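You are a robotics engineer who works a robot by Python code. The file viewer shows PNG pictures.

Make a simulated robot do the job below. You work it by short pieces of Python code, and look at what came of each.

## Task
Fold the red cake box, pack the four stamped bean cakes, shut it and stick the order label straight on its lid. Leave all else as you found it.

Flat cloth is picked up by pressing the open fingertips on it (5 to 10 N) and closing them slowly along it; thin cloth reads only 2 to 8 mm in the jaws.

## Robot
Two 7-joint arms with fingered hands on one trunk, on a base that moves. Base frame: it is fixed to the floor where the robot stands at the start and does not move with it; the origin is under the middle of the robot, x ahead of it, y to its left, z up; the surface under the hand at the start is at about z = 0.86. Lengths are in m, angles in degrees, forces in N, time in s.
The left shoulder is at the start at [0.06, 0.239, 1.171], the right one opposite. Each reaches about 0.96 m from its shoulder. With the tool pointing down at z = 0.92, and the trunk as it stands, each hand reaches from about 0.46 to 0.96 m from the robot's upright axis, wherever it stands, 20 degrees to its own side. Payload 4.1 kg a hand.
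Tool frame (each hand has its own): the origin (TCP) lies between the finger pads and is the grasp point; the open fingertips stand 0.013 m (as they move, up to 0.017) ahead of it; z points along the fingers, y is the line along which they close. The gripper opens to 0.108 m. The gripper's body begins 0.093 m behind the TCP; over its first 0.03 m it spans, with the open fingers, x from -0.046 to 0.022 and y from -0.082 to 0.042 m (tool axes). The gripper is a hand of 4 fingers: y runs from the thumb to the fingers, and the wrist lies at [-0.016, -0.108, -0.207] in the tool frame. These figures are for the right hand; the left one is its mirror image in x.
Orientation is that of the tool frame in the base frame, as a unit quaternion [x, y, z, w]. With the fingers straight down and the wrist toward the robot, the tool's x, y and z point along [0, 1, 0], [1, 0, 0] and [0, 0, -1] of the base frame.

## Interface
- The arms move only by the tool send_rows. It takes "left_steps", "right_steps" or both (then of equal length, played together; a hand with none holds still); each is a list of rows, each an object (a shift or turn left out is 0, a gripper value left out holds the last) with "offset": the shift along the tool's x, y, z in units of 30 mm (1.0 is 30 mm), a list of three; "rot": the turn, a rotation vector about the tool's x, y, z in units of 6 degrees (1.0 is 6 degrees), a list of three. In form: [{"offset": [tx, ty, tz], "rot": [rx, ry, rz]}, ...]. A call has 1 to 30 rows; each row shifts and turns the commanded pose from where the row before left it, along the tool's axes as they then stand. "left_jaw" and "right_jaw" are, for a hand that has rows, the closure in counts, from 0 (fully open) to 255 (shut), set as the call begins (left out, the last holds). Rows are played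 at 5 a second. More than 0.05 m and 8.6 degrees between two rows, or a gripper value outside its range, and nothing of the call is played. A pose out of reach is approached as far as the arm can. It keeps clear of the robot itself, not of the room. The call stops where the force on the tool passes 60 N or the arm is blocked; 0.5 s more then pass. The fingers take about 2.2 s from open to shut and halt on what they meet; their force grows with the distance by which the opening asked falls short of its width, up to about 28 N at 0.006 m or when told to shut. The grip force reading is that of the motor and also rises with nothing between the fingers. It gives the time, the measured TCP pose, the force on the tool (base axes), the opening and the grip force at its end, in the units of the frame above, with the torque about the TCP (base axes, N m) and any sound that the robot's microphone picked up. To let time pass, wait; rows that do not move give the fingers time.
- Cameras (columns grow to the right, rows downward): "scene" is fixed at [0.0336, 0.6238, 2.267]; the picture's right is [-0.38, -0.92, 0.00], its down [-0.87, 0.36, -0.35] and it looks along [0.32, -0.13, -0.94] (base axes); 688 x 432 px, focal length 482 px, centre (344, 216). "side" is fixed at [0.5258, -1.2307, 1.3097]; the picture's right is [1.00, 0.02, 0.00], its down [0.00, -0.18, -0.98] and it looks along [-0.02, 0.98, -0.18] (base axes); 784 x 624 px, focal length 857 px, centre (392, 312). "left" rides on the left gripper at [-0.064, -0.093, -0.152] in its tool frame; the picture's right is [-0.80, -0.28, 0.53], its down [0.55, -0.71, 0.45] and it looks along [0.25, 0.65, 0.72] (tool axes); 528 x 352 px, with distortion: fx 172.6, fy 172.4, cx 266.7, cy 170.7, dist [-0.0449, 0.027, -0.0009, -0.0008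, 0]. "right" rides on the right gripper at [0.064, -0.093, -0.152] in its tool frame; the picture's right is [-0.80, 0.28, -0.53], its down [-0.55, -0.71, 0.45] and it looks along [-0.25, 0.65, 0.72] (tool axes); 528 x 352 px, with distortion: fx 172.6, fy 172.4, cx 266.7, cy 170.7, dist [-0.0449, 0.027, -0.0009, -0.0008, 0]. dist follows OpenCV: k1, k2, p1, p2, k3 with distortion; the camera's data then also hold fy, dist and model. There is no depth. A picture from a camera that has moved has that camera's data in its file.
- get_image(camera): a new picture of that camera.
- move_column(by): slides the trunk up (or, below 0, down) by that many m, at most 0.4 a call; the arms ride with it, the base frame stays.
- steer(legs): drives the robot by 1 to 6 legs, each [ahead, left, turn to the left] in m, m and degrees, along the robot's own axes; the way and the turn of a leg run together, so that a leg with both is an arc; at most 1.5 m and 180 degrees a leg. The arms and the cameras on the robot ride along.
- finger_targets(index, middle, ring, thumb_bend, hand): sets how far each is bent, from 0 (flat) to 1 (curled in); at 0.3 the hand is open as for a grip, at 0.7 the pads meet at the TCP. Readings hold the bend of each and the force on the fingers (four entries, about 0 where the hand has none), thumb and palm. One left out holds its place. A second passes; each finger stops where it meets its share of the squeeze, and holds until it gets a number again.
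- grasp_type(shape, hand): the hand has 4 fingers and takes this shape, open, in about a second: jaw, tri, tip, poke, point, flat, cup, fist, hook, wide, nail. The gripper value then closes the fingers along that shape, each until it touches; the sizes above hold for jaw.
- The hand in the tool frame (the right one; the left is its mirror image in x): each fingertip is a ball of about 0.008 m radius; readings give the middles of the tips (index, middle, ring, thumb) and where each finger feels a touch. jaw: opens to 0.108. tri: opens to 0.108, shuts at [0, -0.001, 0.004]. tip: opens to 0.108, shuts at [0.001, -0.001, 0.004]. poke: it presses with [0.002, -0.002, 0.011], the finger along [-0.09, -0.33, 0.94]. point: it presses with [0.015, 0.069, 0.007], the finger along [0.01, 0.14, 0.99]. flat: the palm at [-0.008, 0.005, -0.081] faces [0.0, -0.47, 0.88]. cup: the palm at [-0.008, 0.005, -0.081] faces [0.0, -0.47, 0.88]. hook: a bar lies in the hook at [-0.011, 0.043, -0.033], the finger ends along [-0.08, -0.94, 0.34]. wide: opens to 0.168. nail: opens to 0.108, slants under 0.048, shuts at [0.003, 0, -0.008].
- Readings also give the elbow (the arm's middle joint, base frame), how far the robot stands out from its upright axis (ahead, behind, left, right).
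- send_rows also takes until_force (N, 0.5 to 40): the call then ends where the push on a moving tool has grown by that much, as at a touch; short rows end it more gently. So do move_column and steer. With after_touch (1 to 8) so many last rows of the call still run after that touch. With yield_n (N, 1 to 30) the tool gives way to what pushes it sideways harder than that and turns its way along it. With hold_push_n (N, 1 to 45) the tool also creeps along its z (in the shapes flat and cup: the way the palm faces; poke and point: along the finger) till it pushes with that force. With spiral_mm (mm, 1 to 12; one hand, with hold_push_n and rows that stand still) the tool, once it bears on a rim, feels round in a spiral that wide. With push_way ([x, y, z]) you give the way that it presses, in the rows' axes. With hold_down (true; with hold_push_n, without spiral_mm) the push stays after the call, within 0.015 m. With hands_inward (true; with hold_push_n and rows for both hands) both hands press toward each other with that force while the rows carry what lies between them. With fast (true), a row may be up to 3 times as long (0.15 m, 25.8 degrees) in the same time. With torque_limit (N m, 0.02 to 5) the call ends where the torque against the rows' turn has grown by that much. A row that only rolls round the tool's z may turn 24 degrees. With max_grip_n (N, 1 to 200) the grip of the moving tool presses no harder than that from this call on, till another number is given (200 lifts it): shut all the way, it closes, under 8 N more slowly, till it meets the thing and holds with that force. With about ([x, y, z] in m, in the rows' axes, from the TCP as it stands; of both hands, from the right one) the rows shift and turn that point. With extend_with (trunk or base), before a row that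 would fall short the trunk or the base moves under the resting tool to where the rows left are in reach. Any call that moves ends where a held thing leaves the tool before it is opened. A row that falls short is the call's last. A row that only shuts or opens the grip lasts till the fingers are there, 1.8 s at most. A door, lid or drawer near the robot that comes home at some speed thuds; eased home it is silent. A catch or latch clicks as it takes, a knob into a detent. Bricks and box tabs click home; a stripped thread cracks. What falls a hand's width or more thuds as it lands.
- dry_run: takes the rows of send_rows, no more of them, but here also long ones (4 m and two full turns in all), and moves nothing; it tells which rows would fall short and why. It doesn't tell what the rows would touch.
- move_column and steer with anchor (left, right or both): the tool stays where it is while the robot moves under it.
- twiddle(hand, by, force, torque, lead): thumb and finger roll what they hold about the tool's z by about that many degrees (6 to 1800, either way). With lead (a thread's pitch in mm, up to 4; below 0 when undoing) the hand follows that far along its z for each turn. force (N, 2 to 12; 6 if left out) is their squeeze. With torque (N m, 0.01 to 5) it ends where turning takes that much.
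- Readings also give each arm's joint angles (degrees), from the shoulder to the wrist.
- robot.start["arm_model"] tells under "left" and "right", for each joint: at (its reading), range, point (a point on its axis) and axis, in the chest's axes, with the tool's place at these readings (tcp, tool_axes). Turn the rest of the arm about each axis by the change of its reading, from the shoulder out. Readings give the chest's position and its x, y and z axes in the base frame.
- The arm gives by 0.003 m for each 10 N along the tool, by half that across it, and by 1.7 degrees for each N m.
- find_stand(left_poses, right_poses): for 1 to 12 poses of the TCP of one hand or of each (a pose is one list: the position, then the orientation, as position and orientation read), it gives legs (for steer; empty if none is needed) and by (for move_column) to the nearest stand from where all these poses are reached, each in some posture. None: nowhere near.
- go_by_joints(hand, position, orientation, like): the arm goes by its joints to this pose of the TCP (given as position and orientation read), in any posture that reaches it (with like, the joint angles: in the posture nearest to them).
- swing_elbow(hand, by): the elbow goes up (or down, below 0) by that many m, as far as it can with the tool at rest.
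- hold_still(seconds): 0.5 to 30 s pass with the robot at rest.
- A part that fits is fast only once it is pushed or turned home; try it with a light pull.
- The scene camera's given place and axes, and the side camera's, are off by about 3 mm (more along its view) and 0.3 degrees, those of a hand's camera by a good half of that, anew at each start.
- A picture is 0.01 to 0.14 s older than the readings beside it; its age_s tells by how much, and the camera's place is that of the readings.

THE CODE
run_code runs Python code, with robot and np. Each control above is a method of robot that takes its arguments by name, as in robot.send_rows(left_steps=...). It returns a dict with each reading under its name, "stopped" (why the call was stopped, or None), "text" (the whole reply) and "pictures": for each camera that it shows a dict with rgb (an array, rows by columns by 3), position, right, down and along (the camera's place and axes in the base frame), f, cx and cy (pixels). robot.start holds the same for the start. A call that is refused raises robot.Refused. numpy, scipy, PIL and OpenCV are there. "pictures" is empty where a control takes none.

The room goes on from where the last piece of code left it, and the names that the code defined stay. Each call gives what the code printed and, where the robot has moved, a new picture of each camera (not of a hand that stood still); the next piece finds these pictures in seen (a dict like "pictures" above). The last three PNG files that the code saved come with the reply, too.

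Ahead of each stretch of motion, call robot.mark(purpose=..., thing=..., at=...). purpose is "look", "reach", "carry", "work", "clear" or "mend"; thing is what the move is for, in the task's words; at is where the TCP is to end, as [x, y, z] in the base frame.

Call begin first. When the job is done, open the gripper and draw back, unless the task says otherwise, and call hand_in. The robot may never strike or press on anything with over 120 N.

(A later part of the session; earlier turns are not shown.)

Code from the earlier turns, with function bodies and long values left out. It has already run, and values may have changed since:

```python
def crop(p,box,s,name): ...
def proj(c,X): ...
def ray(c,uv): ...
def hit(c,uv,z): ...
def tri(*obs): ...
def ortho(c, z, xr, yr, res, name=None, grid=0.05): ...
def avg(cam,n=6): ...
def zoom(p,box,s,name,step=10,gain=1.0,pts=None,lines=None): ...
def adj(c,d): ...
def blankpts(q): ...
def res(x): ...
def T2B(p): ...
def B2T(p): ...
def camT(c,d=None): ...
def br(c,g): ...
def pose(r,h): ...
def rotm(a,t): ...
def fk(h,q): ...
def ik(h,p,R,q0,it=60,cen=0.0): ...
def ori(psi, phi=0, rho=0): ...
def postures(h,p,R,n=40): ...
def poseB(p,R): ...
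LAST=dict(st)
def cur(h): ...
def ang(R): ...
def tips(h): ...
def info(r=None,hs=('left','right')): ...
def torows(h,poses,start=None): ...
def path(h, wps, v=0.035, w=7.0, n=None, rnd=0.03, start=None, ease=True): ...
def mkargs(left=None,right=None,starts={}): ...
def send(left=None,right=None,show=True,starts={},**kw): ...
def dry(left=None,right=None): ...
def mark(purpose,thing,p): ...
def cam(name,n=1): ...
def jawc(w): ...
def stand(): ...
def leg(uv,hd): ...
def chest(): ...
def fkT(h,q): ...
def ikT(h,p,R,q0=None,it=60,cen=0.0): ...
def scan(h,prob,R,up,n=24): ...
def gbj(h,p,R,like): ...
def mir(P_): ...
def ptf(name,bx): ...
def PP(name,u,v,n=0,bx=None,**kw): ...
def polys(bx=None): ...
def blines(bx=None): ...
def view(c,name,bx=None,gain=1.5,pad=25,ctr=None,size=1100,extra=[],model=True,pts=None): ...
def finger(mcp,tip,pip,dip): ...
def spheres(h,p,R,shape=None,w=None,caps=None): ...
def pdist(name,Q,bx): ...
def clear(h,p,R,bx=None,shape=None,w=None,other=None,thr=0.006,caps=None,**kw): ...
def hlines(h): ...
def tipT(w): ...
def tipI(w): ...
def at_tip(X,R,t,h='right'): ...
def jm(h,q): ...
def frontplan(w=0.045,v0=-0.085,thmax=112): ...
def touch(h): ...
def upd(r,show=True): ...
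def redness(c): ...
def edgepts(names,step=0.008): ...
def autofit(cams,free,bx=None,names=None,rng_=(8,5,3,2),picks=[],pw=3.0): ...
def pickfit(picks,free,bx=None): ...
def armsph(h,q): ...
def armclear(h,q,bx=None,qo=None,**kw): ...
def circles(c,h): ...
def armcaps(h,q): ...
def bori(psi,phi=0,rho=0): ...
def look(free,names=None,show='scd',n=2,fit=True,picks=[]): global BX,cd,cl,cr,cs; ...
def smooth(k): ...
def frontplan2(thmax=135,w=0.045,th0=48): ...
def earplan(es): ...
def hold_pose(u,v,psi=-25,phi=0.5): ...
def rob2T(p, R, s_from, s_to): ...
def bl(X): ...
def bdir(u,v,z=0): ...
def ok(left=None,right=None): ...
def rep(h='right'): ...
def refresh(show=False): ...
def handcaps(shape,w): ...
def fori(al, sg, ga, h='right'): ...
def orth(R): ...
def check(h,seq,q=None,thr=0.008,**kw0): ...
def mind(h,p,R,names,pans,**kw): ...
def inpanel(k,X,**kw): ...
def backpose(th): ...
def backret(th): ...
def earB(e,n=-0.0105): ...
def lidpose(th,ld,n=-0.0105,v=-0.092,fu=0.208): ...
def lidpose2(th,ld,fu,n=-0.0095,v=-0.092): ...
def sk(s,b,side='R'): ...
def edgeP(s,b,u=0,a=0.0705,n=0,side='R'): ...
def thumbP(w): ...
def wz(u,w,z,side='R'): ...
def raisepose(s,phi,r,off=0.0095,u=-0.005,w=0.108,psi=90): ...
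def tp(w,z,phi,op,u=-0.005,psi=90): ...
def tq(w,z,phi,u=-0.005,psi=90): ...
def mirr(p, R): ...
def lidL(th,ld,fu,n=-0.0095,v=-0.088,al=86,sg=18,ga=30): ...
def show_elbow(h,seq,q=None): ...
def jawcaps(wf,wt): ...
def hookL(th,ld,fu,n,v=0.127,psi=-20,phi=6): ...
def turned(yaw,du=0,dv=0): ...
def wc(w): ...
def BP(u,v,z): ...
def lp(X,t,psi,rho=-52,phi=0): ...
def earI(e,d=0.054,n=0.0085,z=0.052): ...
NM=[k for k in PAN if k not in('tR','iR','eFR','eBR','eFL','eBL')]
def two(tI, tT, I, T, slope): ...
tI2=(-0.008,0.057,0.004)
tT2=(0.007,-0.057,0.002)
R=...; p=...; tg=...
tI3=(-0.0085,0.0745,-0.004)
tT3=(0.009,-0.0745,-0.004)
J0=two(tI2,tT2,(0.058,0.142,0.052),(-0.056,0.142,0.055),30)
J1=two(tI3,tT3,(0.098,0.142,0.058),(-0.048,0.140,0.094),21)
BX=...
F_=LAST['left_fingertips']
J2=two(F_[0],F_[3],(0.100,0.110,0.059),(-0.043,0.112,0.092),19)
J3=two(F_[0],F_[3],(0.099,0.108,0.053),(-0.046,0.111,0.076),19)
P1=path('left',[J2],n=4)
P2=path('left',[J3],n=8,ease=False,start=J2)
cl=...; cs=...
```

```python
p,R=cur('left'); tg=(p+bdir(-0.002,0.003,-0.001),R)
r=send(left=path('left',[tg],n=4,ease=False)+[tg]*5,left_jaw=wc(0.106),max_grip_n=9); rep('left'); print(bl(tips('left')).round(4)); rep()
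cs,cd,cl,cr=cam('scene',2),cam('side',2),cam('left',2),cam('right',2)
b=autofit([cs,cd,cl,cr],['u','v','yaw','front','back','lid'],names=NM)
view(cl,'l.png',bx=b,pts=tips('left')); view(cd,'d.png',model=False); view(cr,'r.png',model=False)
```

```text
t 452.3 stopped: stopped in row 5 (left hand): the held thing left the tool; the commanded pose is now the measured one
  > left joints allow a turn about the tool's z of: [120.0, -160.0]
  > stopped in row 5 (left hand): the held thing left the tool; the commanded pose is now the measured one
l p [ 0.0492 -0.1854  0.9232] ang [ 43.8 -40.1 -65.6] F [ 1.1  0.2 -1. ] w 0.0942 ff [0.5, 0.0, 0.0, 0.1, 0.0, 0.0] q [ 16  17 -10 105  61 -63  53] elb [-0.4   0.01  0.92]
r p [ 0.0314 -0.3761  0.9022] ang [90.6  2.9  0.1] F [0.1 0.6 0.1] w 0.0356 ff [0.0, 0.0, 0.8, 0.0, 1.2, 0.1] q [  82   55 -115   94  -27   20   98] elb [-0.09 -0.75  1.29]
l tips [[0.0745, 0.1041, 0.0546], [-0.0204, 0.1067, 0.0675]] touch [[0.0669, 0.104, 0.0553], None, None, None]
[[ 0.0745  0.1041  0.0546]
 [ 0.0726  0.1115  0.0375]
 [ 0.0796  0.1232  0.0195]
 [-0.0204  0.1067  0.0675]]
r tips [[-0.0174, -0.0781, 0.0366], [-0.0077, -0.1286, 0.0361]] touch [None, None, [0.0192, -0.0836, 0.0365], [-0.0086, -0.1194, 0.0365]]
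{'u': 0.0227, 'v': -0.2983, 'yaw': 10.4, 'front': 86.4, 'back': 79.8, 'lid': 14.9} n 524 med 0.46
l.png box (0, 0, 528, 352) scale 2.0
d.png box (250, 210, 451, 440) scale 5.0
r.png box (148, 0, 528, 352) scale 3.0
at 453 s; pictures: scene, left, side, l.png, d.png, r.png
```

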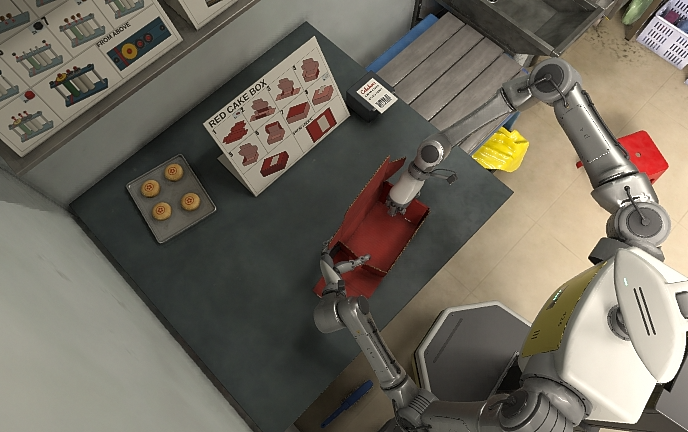

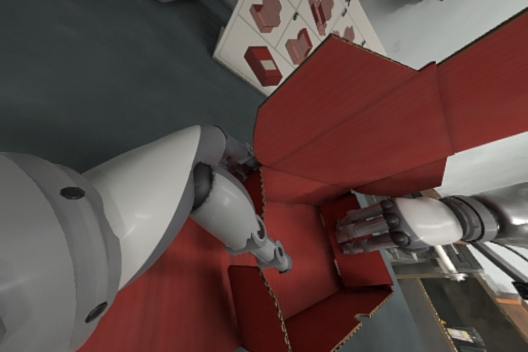

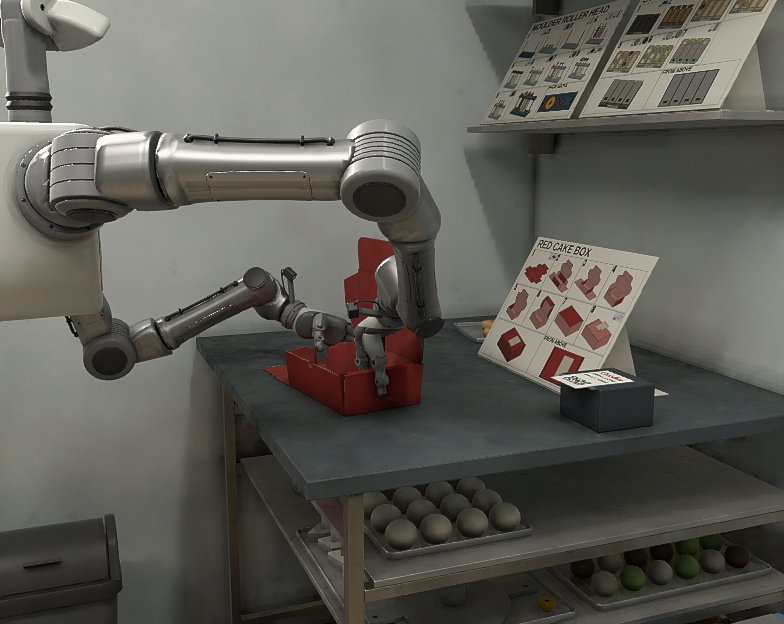

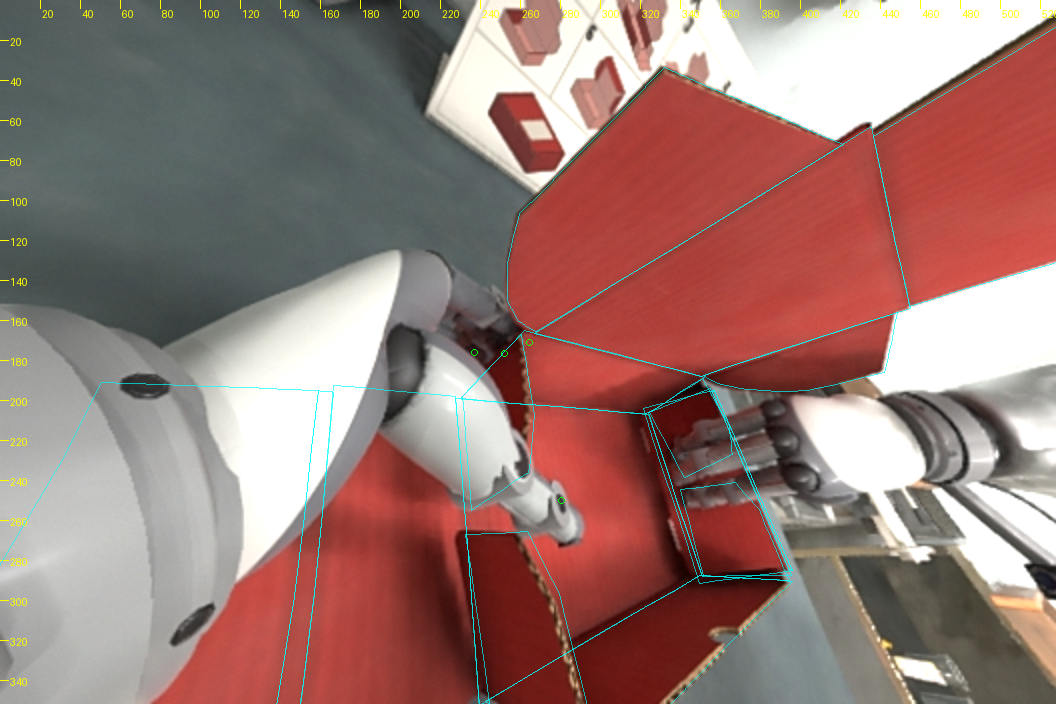

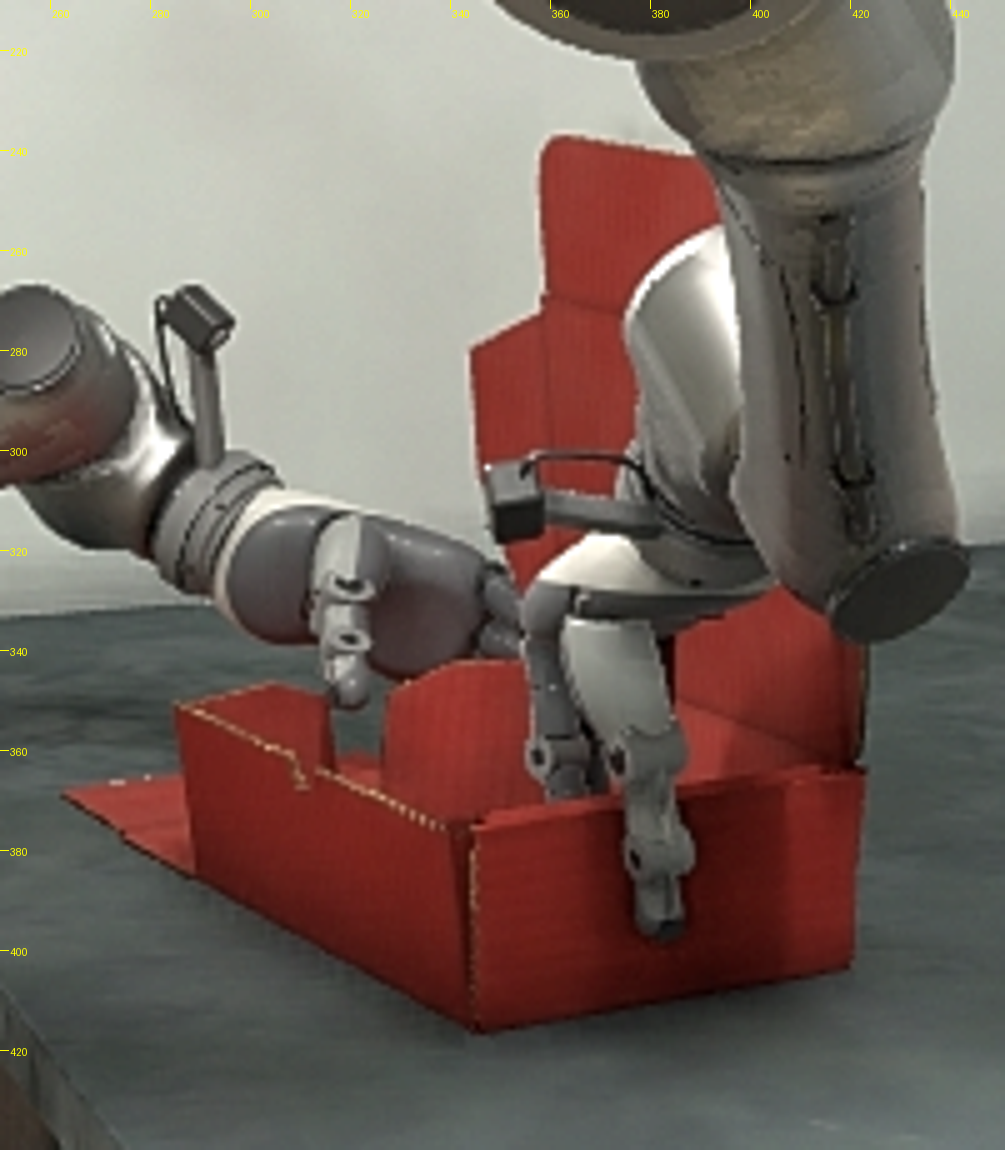

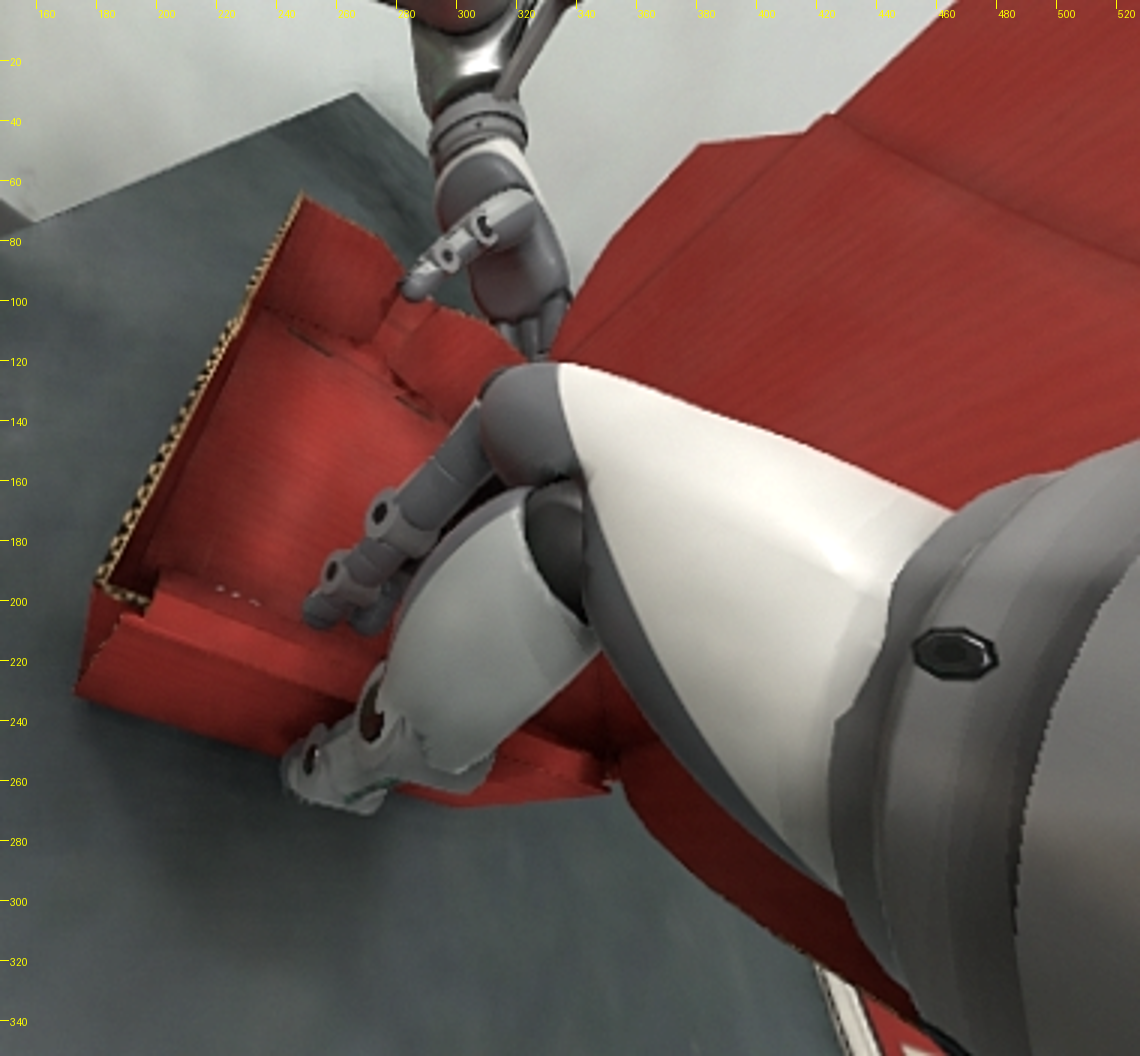

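```python
BX.update(u=0.0240,v=-0.2980,yaw=10.4,front=83,back=81.5,lid=13,eBL=83,eFL=80)
J2=two(tI3,tT3,(0.097,0.112,0.060),(-0.048,0.112,0.093),15)
p,R=cur('left'); U=two((-0.008,0.045,0.004),(0.006,-0.040,0.003),(0.096,0.110,0.061),(0.012,0.110,0.088),17)
print(bl(U[0]),bl(J2[0]),bl(p))
P1=path('left',[(p+bdir(0.001,0.003,0.008),J2[1]),J2],n=6,ease=False,rnd=0.002)+[J2]*3
if ok(left=P1):
    mark('mend','front and back walls of the cake box',J2[0])
    r=send(left=P1[:1],show=False)
    r=send(left=path('left',[J2],n=4,ease=False)+[J2]*3,left_jaw=wc(0.133),max_grip_n=9); print(LAST['left_fingertips'])
    cs,cd,cl,cr=cam('scene',3),cam('side',3),cam('left',3),cam('right',3)
    b=autofit([cs,cd,cl,cr],['u','v','yaw'],names=NM); print(bl(tips('left')).round(4))
    view(cl,'l.png',bx=b,pts=tips('left')); view(cr,'r.png',bx=b,pts=tips('left'))
```

```text
[0.0516 0.1135 0.0757] [0.0244 0.1081 0.0757] [0.0451 0.1062 0.0616]
t 455.0 stopped: None
  > left joints allow a turn about the tool's z of: [200.0, -160.0]
l p [ 0.0285 -0.1889  0.9358] ang [ 62.5 -53.1 -65.4] F [-0.1  0.1 -0.6] w 0.1336 ff [0.0, 0.5, 0.0, 0.0, 0.0, 0.0] q [ 11  14  -9 113  54 -63  64] elb [-0.43 -0.01  0.9 ]
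r p [ 0.0314 -0.3761  0.9022] ang [90.7  2.9 -0. ] F [ 0.  -0.2  0.4] w 0.0354 ff [0.0, 0.0, 1.0, 0.0, 1.0, 0.0] q [  82   55 -115   94  -27   20   98] elb [-0.09 -0.74  1.29]
[[-0.0086, 0.0733, -0.0042], [0.0102, 0.0758, -0.0044], [0.028, 0.0746, -0.0073], [0.0092, -0.0749, -0.0042]]
{'u': 0.0239, 'v': -0.2974, 'yaw': 10.5} n 576 med 0.79
[[ 0.0963  0.1103  0.0587]
 [ 0.0925  0.1154  0.0408]
 [ 0.0857  0.1227  0.0258]
 [-0.0492  0.1108  0.0918]]
l.png box (0, 0, 528, 352) scale 2.0
r.png box (147, 0, 528, 352) scale 3.0
at 455 s; pictures: scene, left, side, l.png, r.png
```

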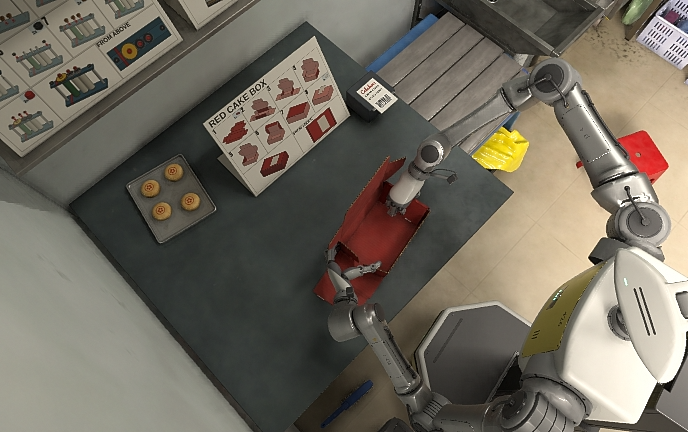

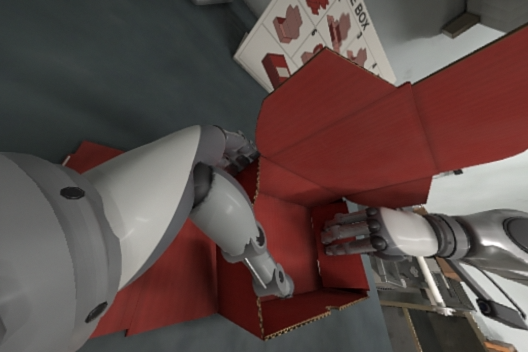

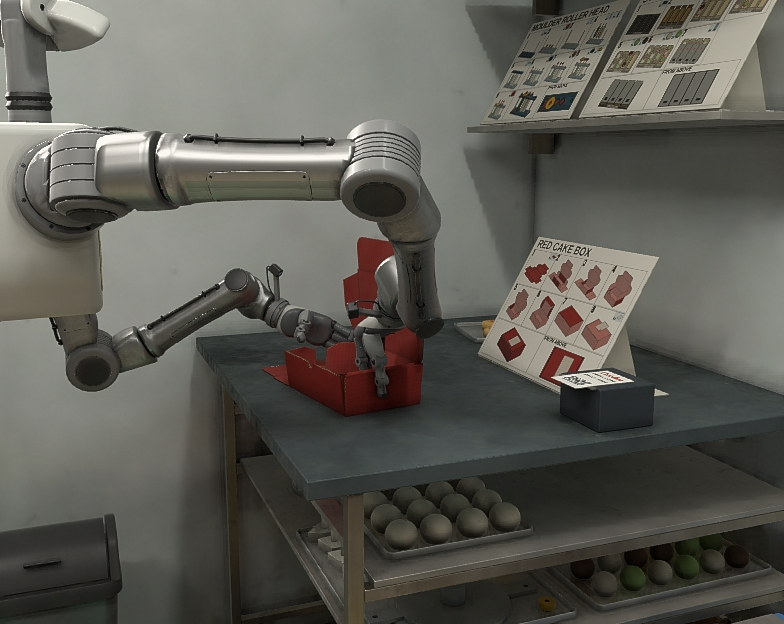

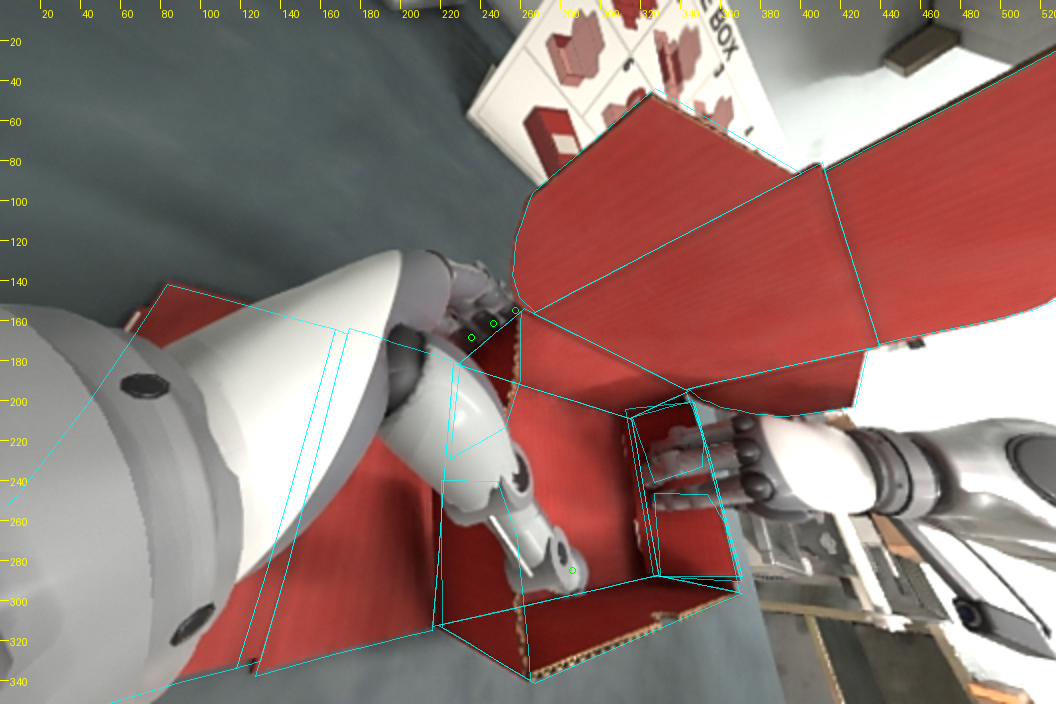

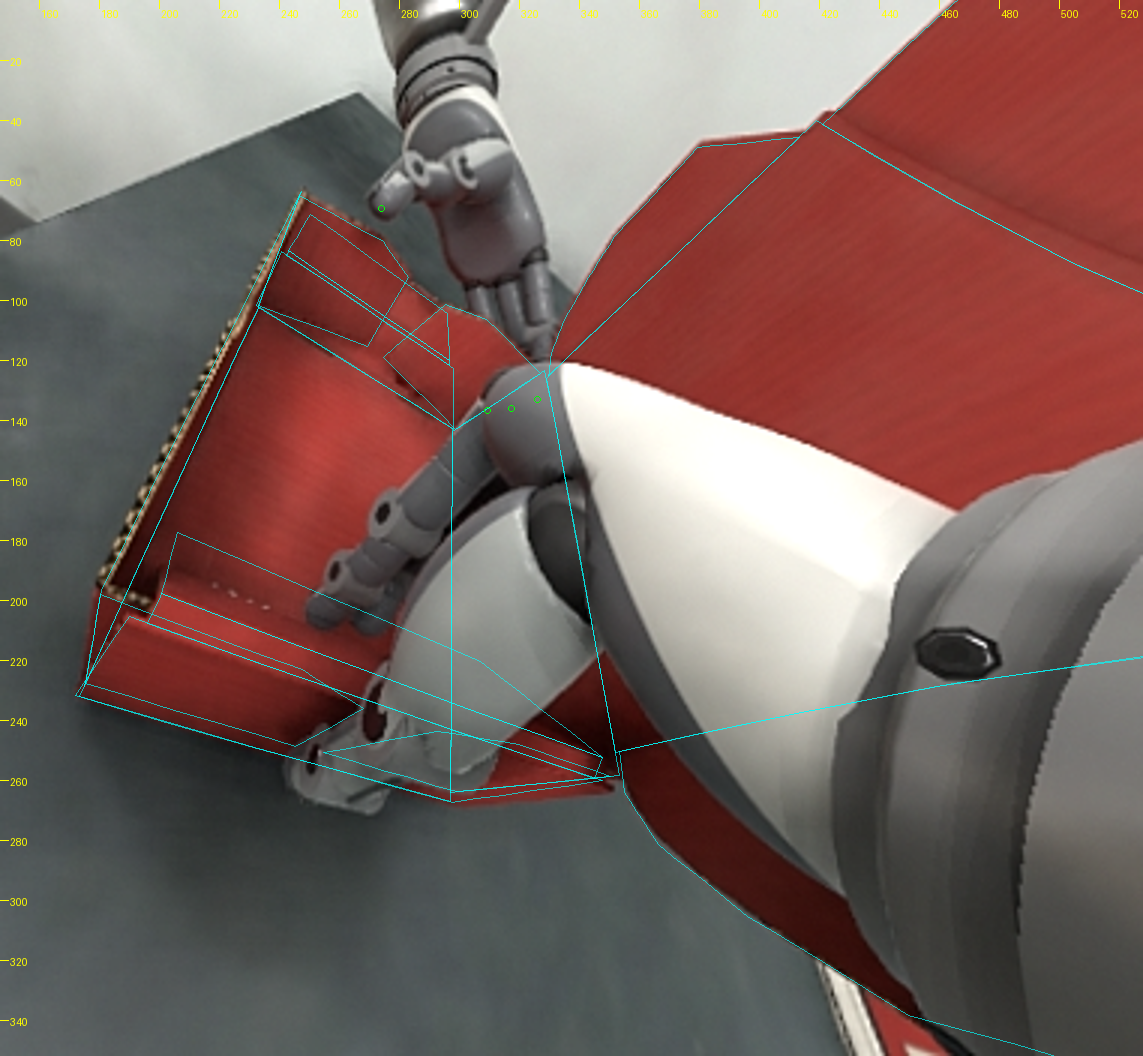

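```python
F_=LAST['left_fingertips']
Ja=two(F_[0],F_[3],(0.0975,0.110,0.057),(-0.0485,0.113,0.083),15)
J3=two(F_[0],F_[3],(0.1045,0.111,0.054),(-0.0425,0.113,0.0725),15)
P2=path('left',[Ja],n=2,ease=False)+path('left',[J3],n=6,ease=False,start=Ja)
mark('work','front and back walls of the cake box',J3[0])
r=send(left=P2,until_force=6.5); rep('left')
if LAST['left_finger forces'][4]>2.5:
    r=upd(robot.finger_targets(hand='left',index=0.36)); rep('left'); print(bl(tips('left')).round(4),LAST['left_bend'])
cs,cd,cl,cr=cam('scene',2),cam('side',2),cam('left',2),cam('right',2)
b=autofit([cs,cd,cl,cr],['u','v','yaw','front','back','lid'],names=NM)
view(cl,'l.png',bx=b,pts=tips('left')); view(cd,'d.png',model=False); view(cr,'r.png',model=False)
```

```text
t 457.1 stopped: None
  > left joints allow a turn about the tool's z of: [190.0, -170.0]
l p [ 0.0356 -0.1832  0.9258] ang [ 53.2 -43.8 -69.4] F [-0.6  0.3  2.8] w 0.1333 ff [0.1, 0.0, 0.0, 0.0, 2.6, 0.0] q [ 11  14  -9 110  56 -58  56] elb [-0.43 -0.01  0.9 ]
r p [ 0.0314 -0.3762  0.9022] ang [90.5  2.9 -0. ] F [0.3 0.3 0.1] w 0.0354 ff [0.0, 0.0, 0.8, 0.0, 0.9, 0.1] q [  82   55 -115   94  -27   20   98] elb [-0.09 -0.74  1.29]
l tips [[0.1055, 0.1138, 0.0554], [-0.0425, 0.1161, 0.0749]] touch [None, None, None, [-0.0393, 0.1258, 0.0709]]
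t 458.4 stopped: None
l p [ 0.0356 -0.1831  0.9255] ang [ 53.3 -43.7 -69.3] F [1.8 1.8 2.7] w 0.1207 ff [1.3, 0.0, 0.0, 0.1, 2.1, 0.1] q [ 11  14  -9 110  56 -58  56] elb [-0.43 -0.01  0.9 ]
r p [ 0.0314 -0.3762  0.9022] ang [90.7  2.8  0. ] F [-0.2 -0.1  0.5] w 0.0354 ff [0.1, 0.0, 0.6, 0.1, 1.0, 0.0] q [  82   55 -115   94  -27   20   98] elb [-0.09 -0.74  1.29]
l tips [[0.0928, 0.1068, 0.0567], [-0.0425, 0.116, 0.0747]] touch [[0.0862, 0.1125, 0.0605], None, None, [-0.0396, 0.126, 0.0708]]
[[ 0.0928  0.1068  0.0567]
 [ 0.1015  0.1177  0.0379]
 [ 0.0981  0.1267  0.0214]
 [-0.0425  0.116   0.0747]] [0.32, 0.24, 0.22, 0.0]
{'u': 0.0251, 'v': -0.2973, 'yaw': 10.9, 'front': 86.9, 'back': 85.6, 'lid': 11.2} n 538 med 0.61
l.png box (0, 0, 528, 352) scale 2.0
d.png box (235, 210, 448, 441) scale 5.0
r.png box (146, 0, 528, 352) scale 3.0
at 459 s; pictures: scene, left, side, l.png, d.png, r.png
```

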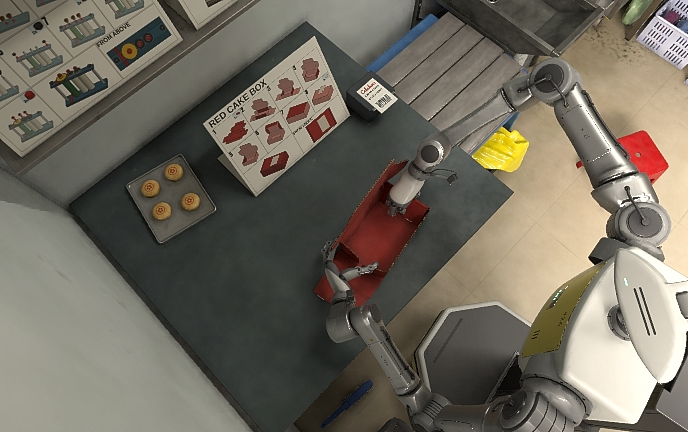

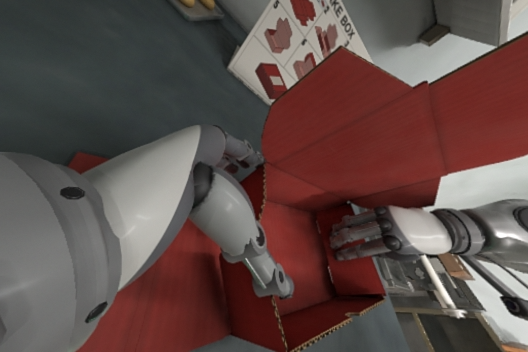

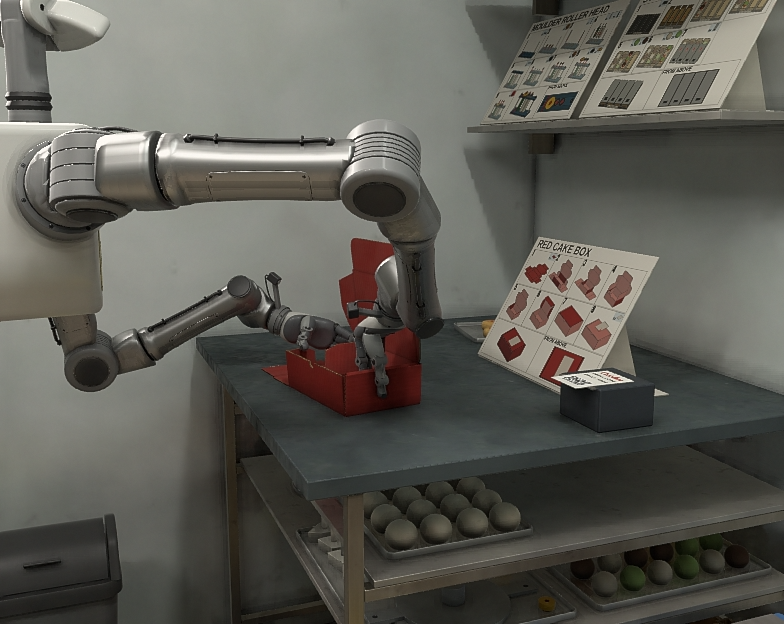

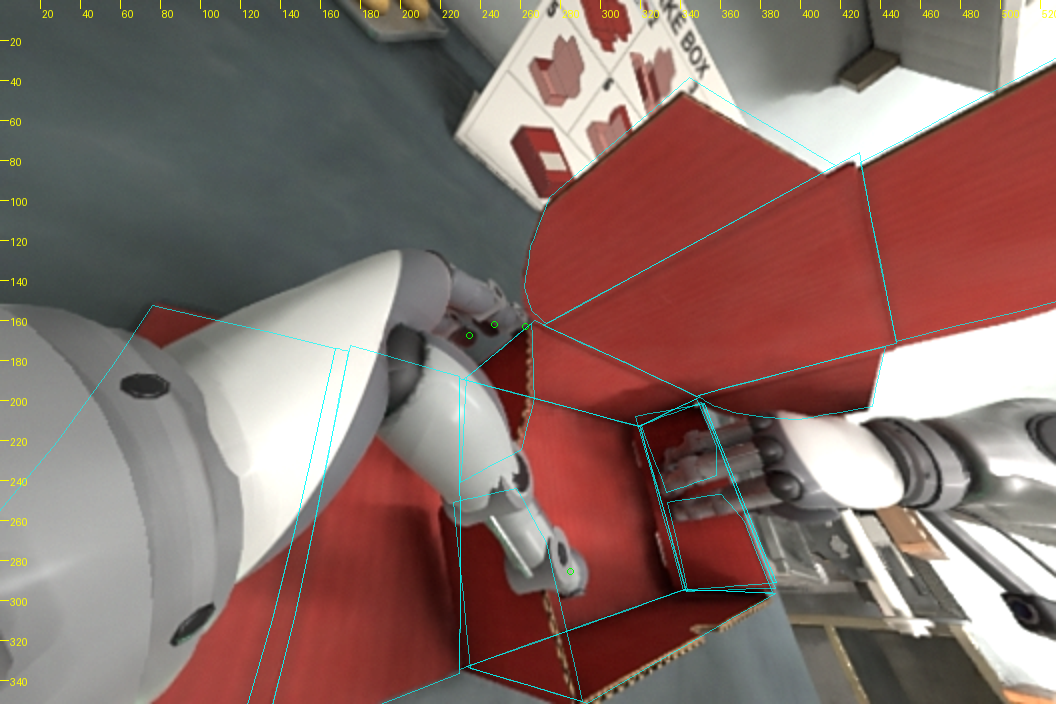

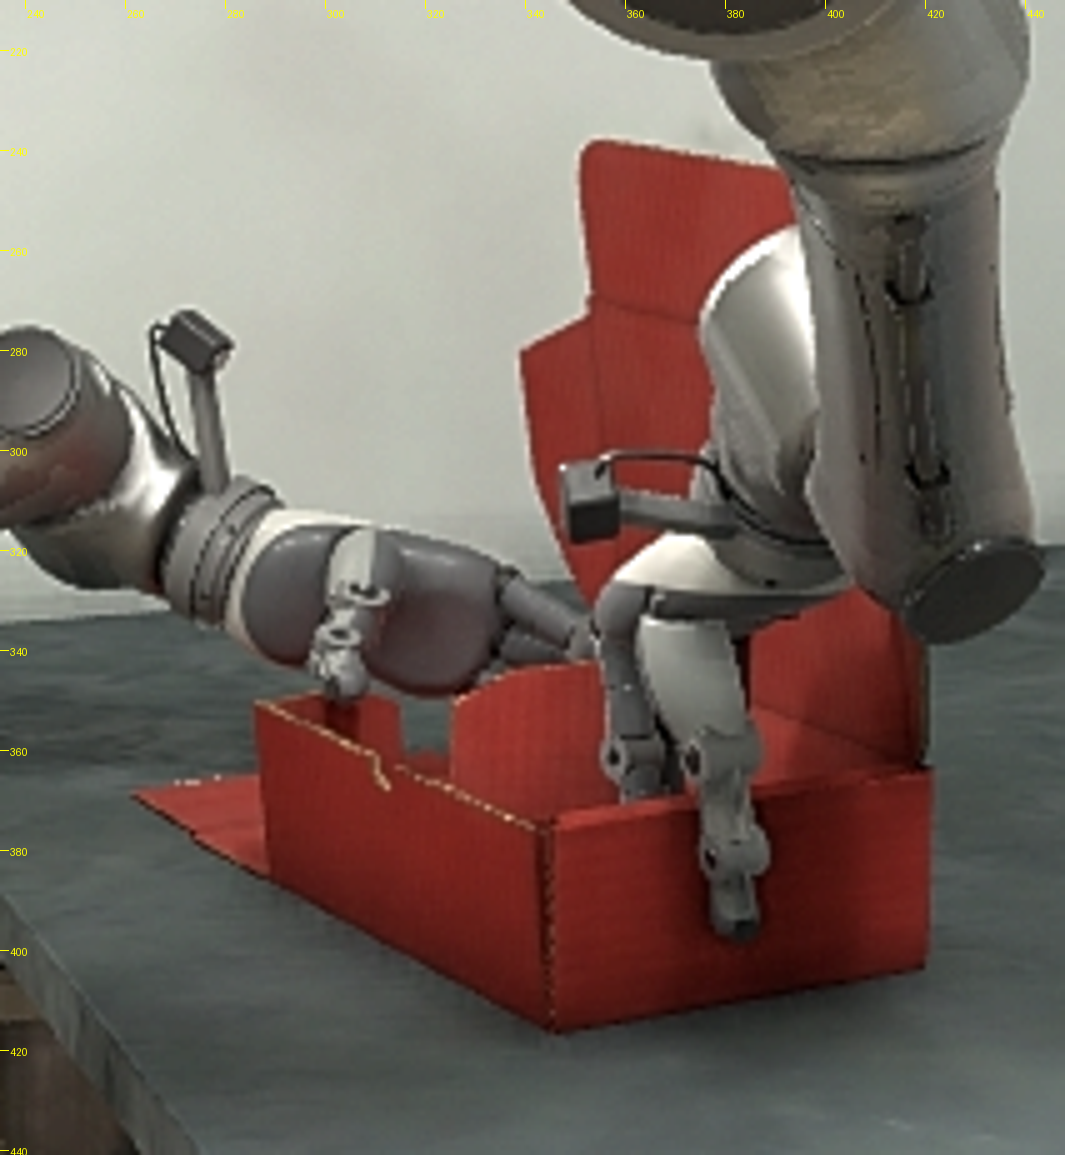

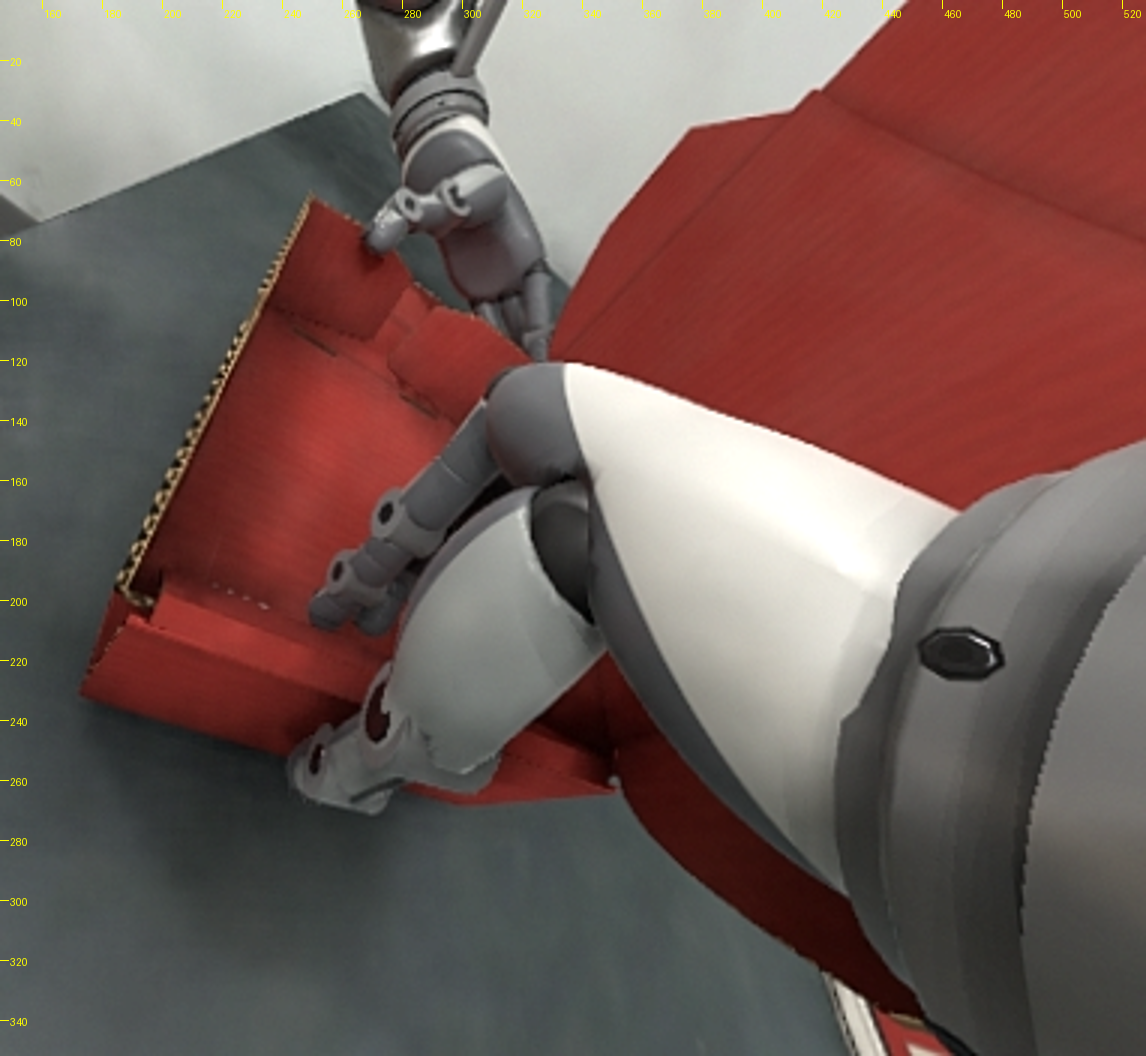

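```python
p,R=cur('left')
r=send(left=path('left',[(p+bdir(0.002,-0.002,-0.0045),R)],n=3,ease=False),until_force=5); rep('left')
r=upd(robot.finger_targets(hand='left',index=0.41)); rep('left'); print(LAST['left_bend'])
cs,cd,cl,cr=cam('scene',2),cam('side',2),cam('left',2),cam('right',2)
b=autofit([cs,cd,cl,cr],['u','v','yaw','front','back','lid'],names=NM)
view(cl,'l.png',bx=b,pts=tips('left')); view(cd,'d.png',model=False); view(cr,'r.png',model=False); rep()
```

```text
t 459.8 stopped: stopped in row 3 (left hand): the held thing left the tool; the commanded pose is now the measured one
  > left joints allow a turn about the tool's z of: [190.0, -170.0]
  > stopped in row 3 (left hand): the held thing left the tool; the commanded pose is now the measured one
l p [ 0.0372 -0.1855  0.9235] ang [ 53.8 -44.3 -69.1] F [1.2 0.3 0.9] w 0.1169 ff [1.0, 0.1, 0.0, 0.0, 0.6, 0.0] q [ 11  14 -10 110  56 -58  56] elb [-0.43 -0.01  0.91]
r p [ 0.0314 -0.3762  0.9022] ang [90.5  2.9 -0. ] F [-0.5 -0.8 -0.1] w 0.0354 ff [0.0, 0.1, 0.7, 0.1, 1.2, 0.0] q [  82   55 -115   94  -27   20   98] elb [-0.09 -0.74  1.29]
l tips [[0.0881, 0.1029, 0.055], [-0.0422, 0.1142, 0.0736]] touch [[0.0825, 0.1062, 0.0564], None, None, [-0.0395, 0.1261, 0.0701]]
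t 461.2 stopped: None
l p [ 0.0371 -0.1856  0.9235] ang [ 53.5 -43.9 -69.3] F [ 0.4 -0.5 -1.3] w 0.1102 ff [0.4, 0.0, 0.0, 0.0, 0.0, 0.0] q [ 11  14 -10 110  56 -58  56] elb [-0.43 -0.01  0.9 ]
r p [ 0.0314 -0.3761  0.9022] ang [90.6  2.9 -0. ] F [ 0.5 -0.2 -1. ] w 0.0351 ff [0.1, 0.0, 0.9, 0.0, 1.0, 0.1] q [  82   55 -115   94  -27   20   98] elb [-0.09 -0.74  1.29]
l tips [[0.0821, 0.1021, 0.0593], [-0.0423, 0.114, 0.0733]] touch [[0.0765, 0.1025, 0.0589], None, None, None]
[0.4, 0.24, 0.22, 0.0]
{'u': 0.0186, 'v': -0.2985, 'yaw': 12.5, 'front': 89.3, 'back': 76.9, 'lid': 21.6} n 570 med 0.53
l.png box (0, 0, 528, 352) scale 2.0
d.png box (235, 210, 448, 441) scale 5.0
r.png box (146, 0, 528, 352) scale 3.0
r tips [[-0.0144, -0.0777, 0.0366], [-0.0097, -0.1289, 0.0361]] touch [None, None, [0.0208, -0.0869, 0.0368], [-0.0147, -0.1206, 0.0736]]
at 461 s; pictures: scene, left, side, l.png, d.png, r.png
```

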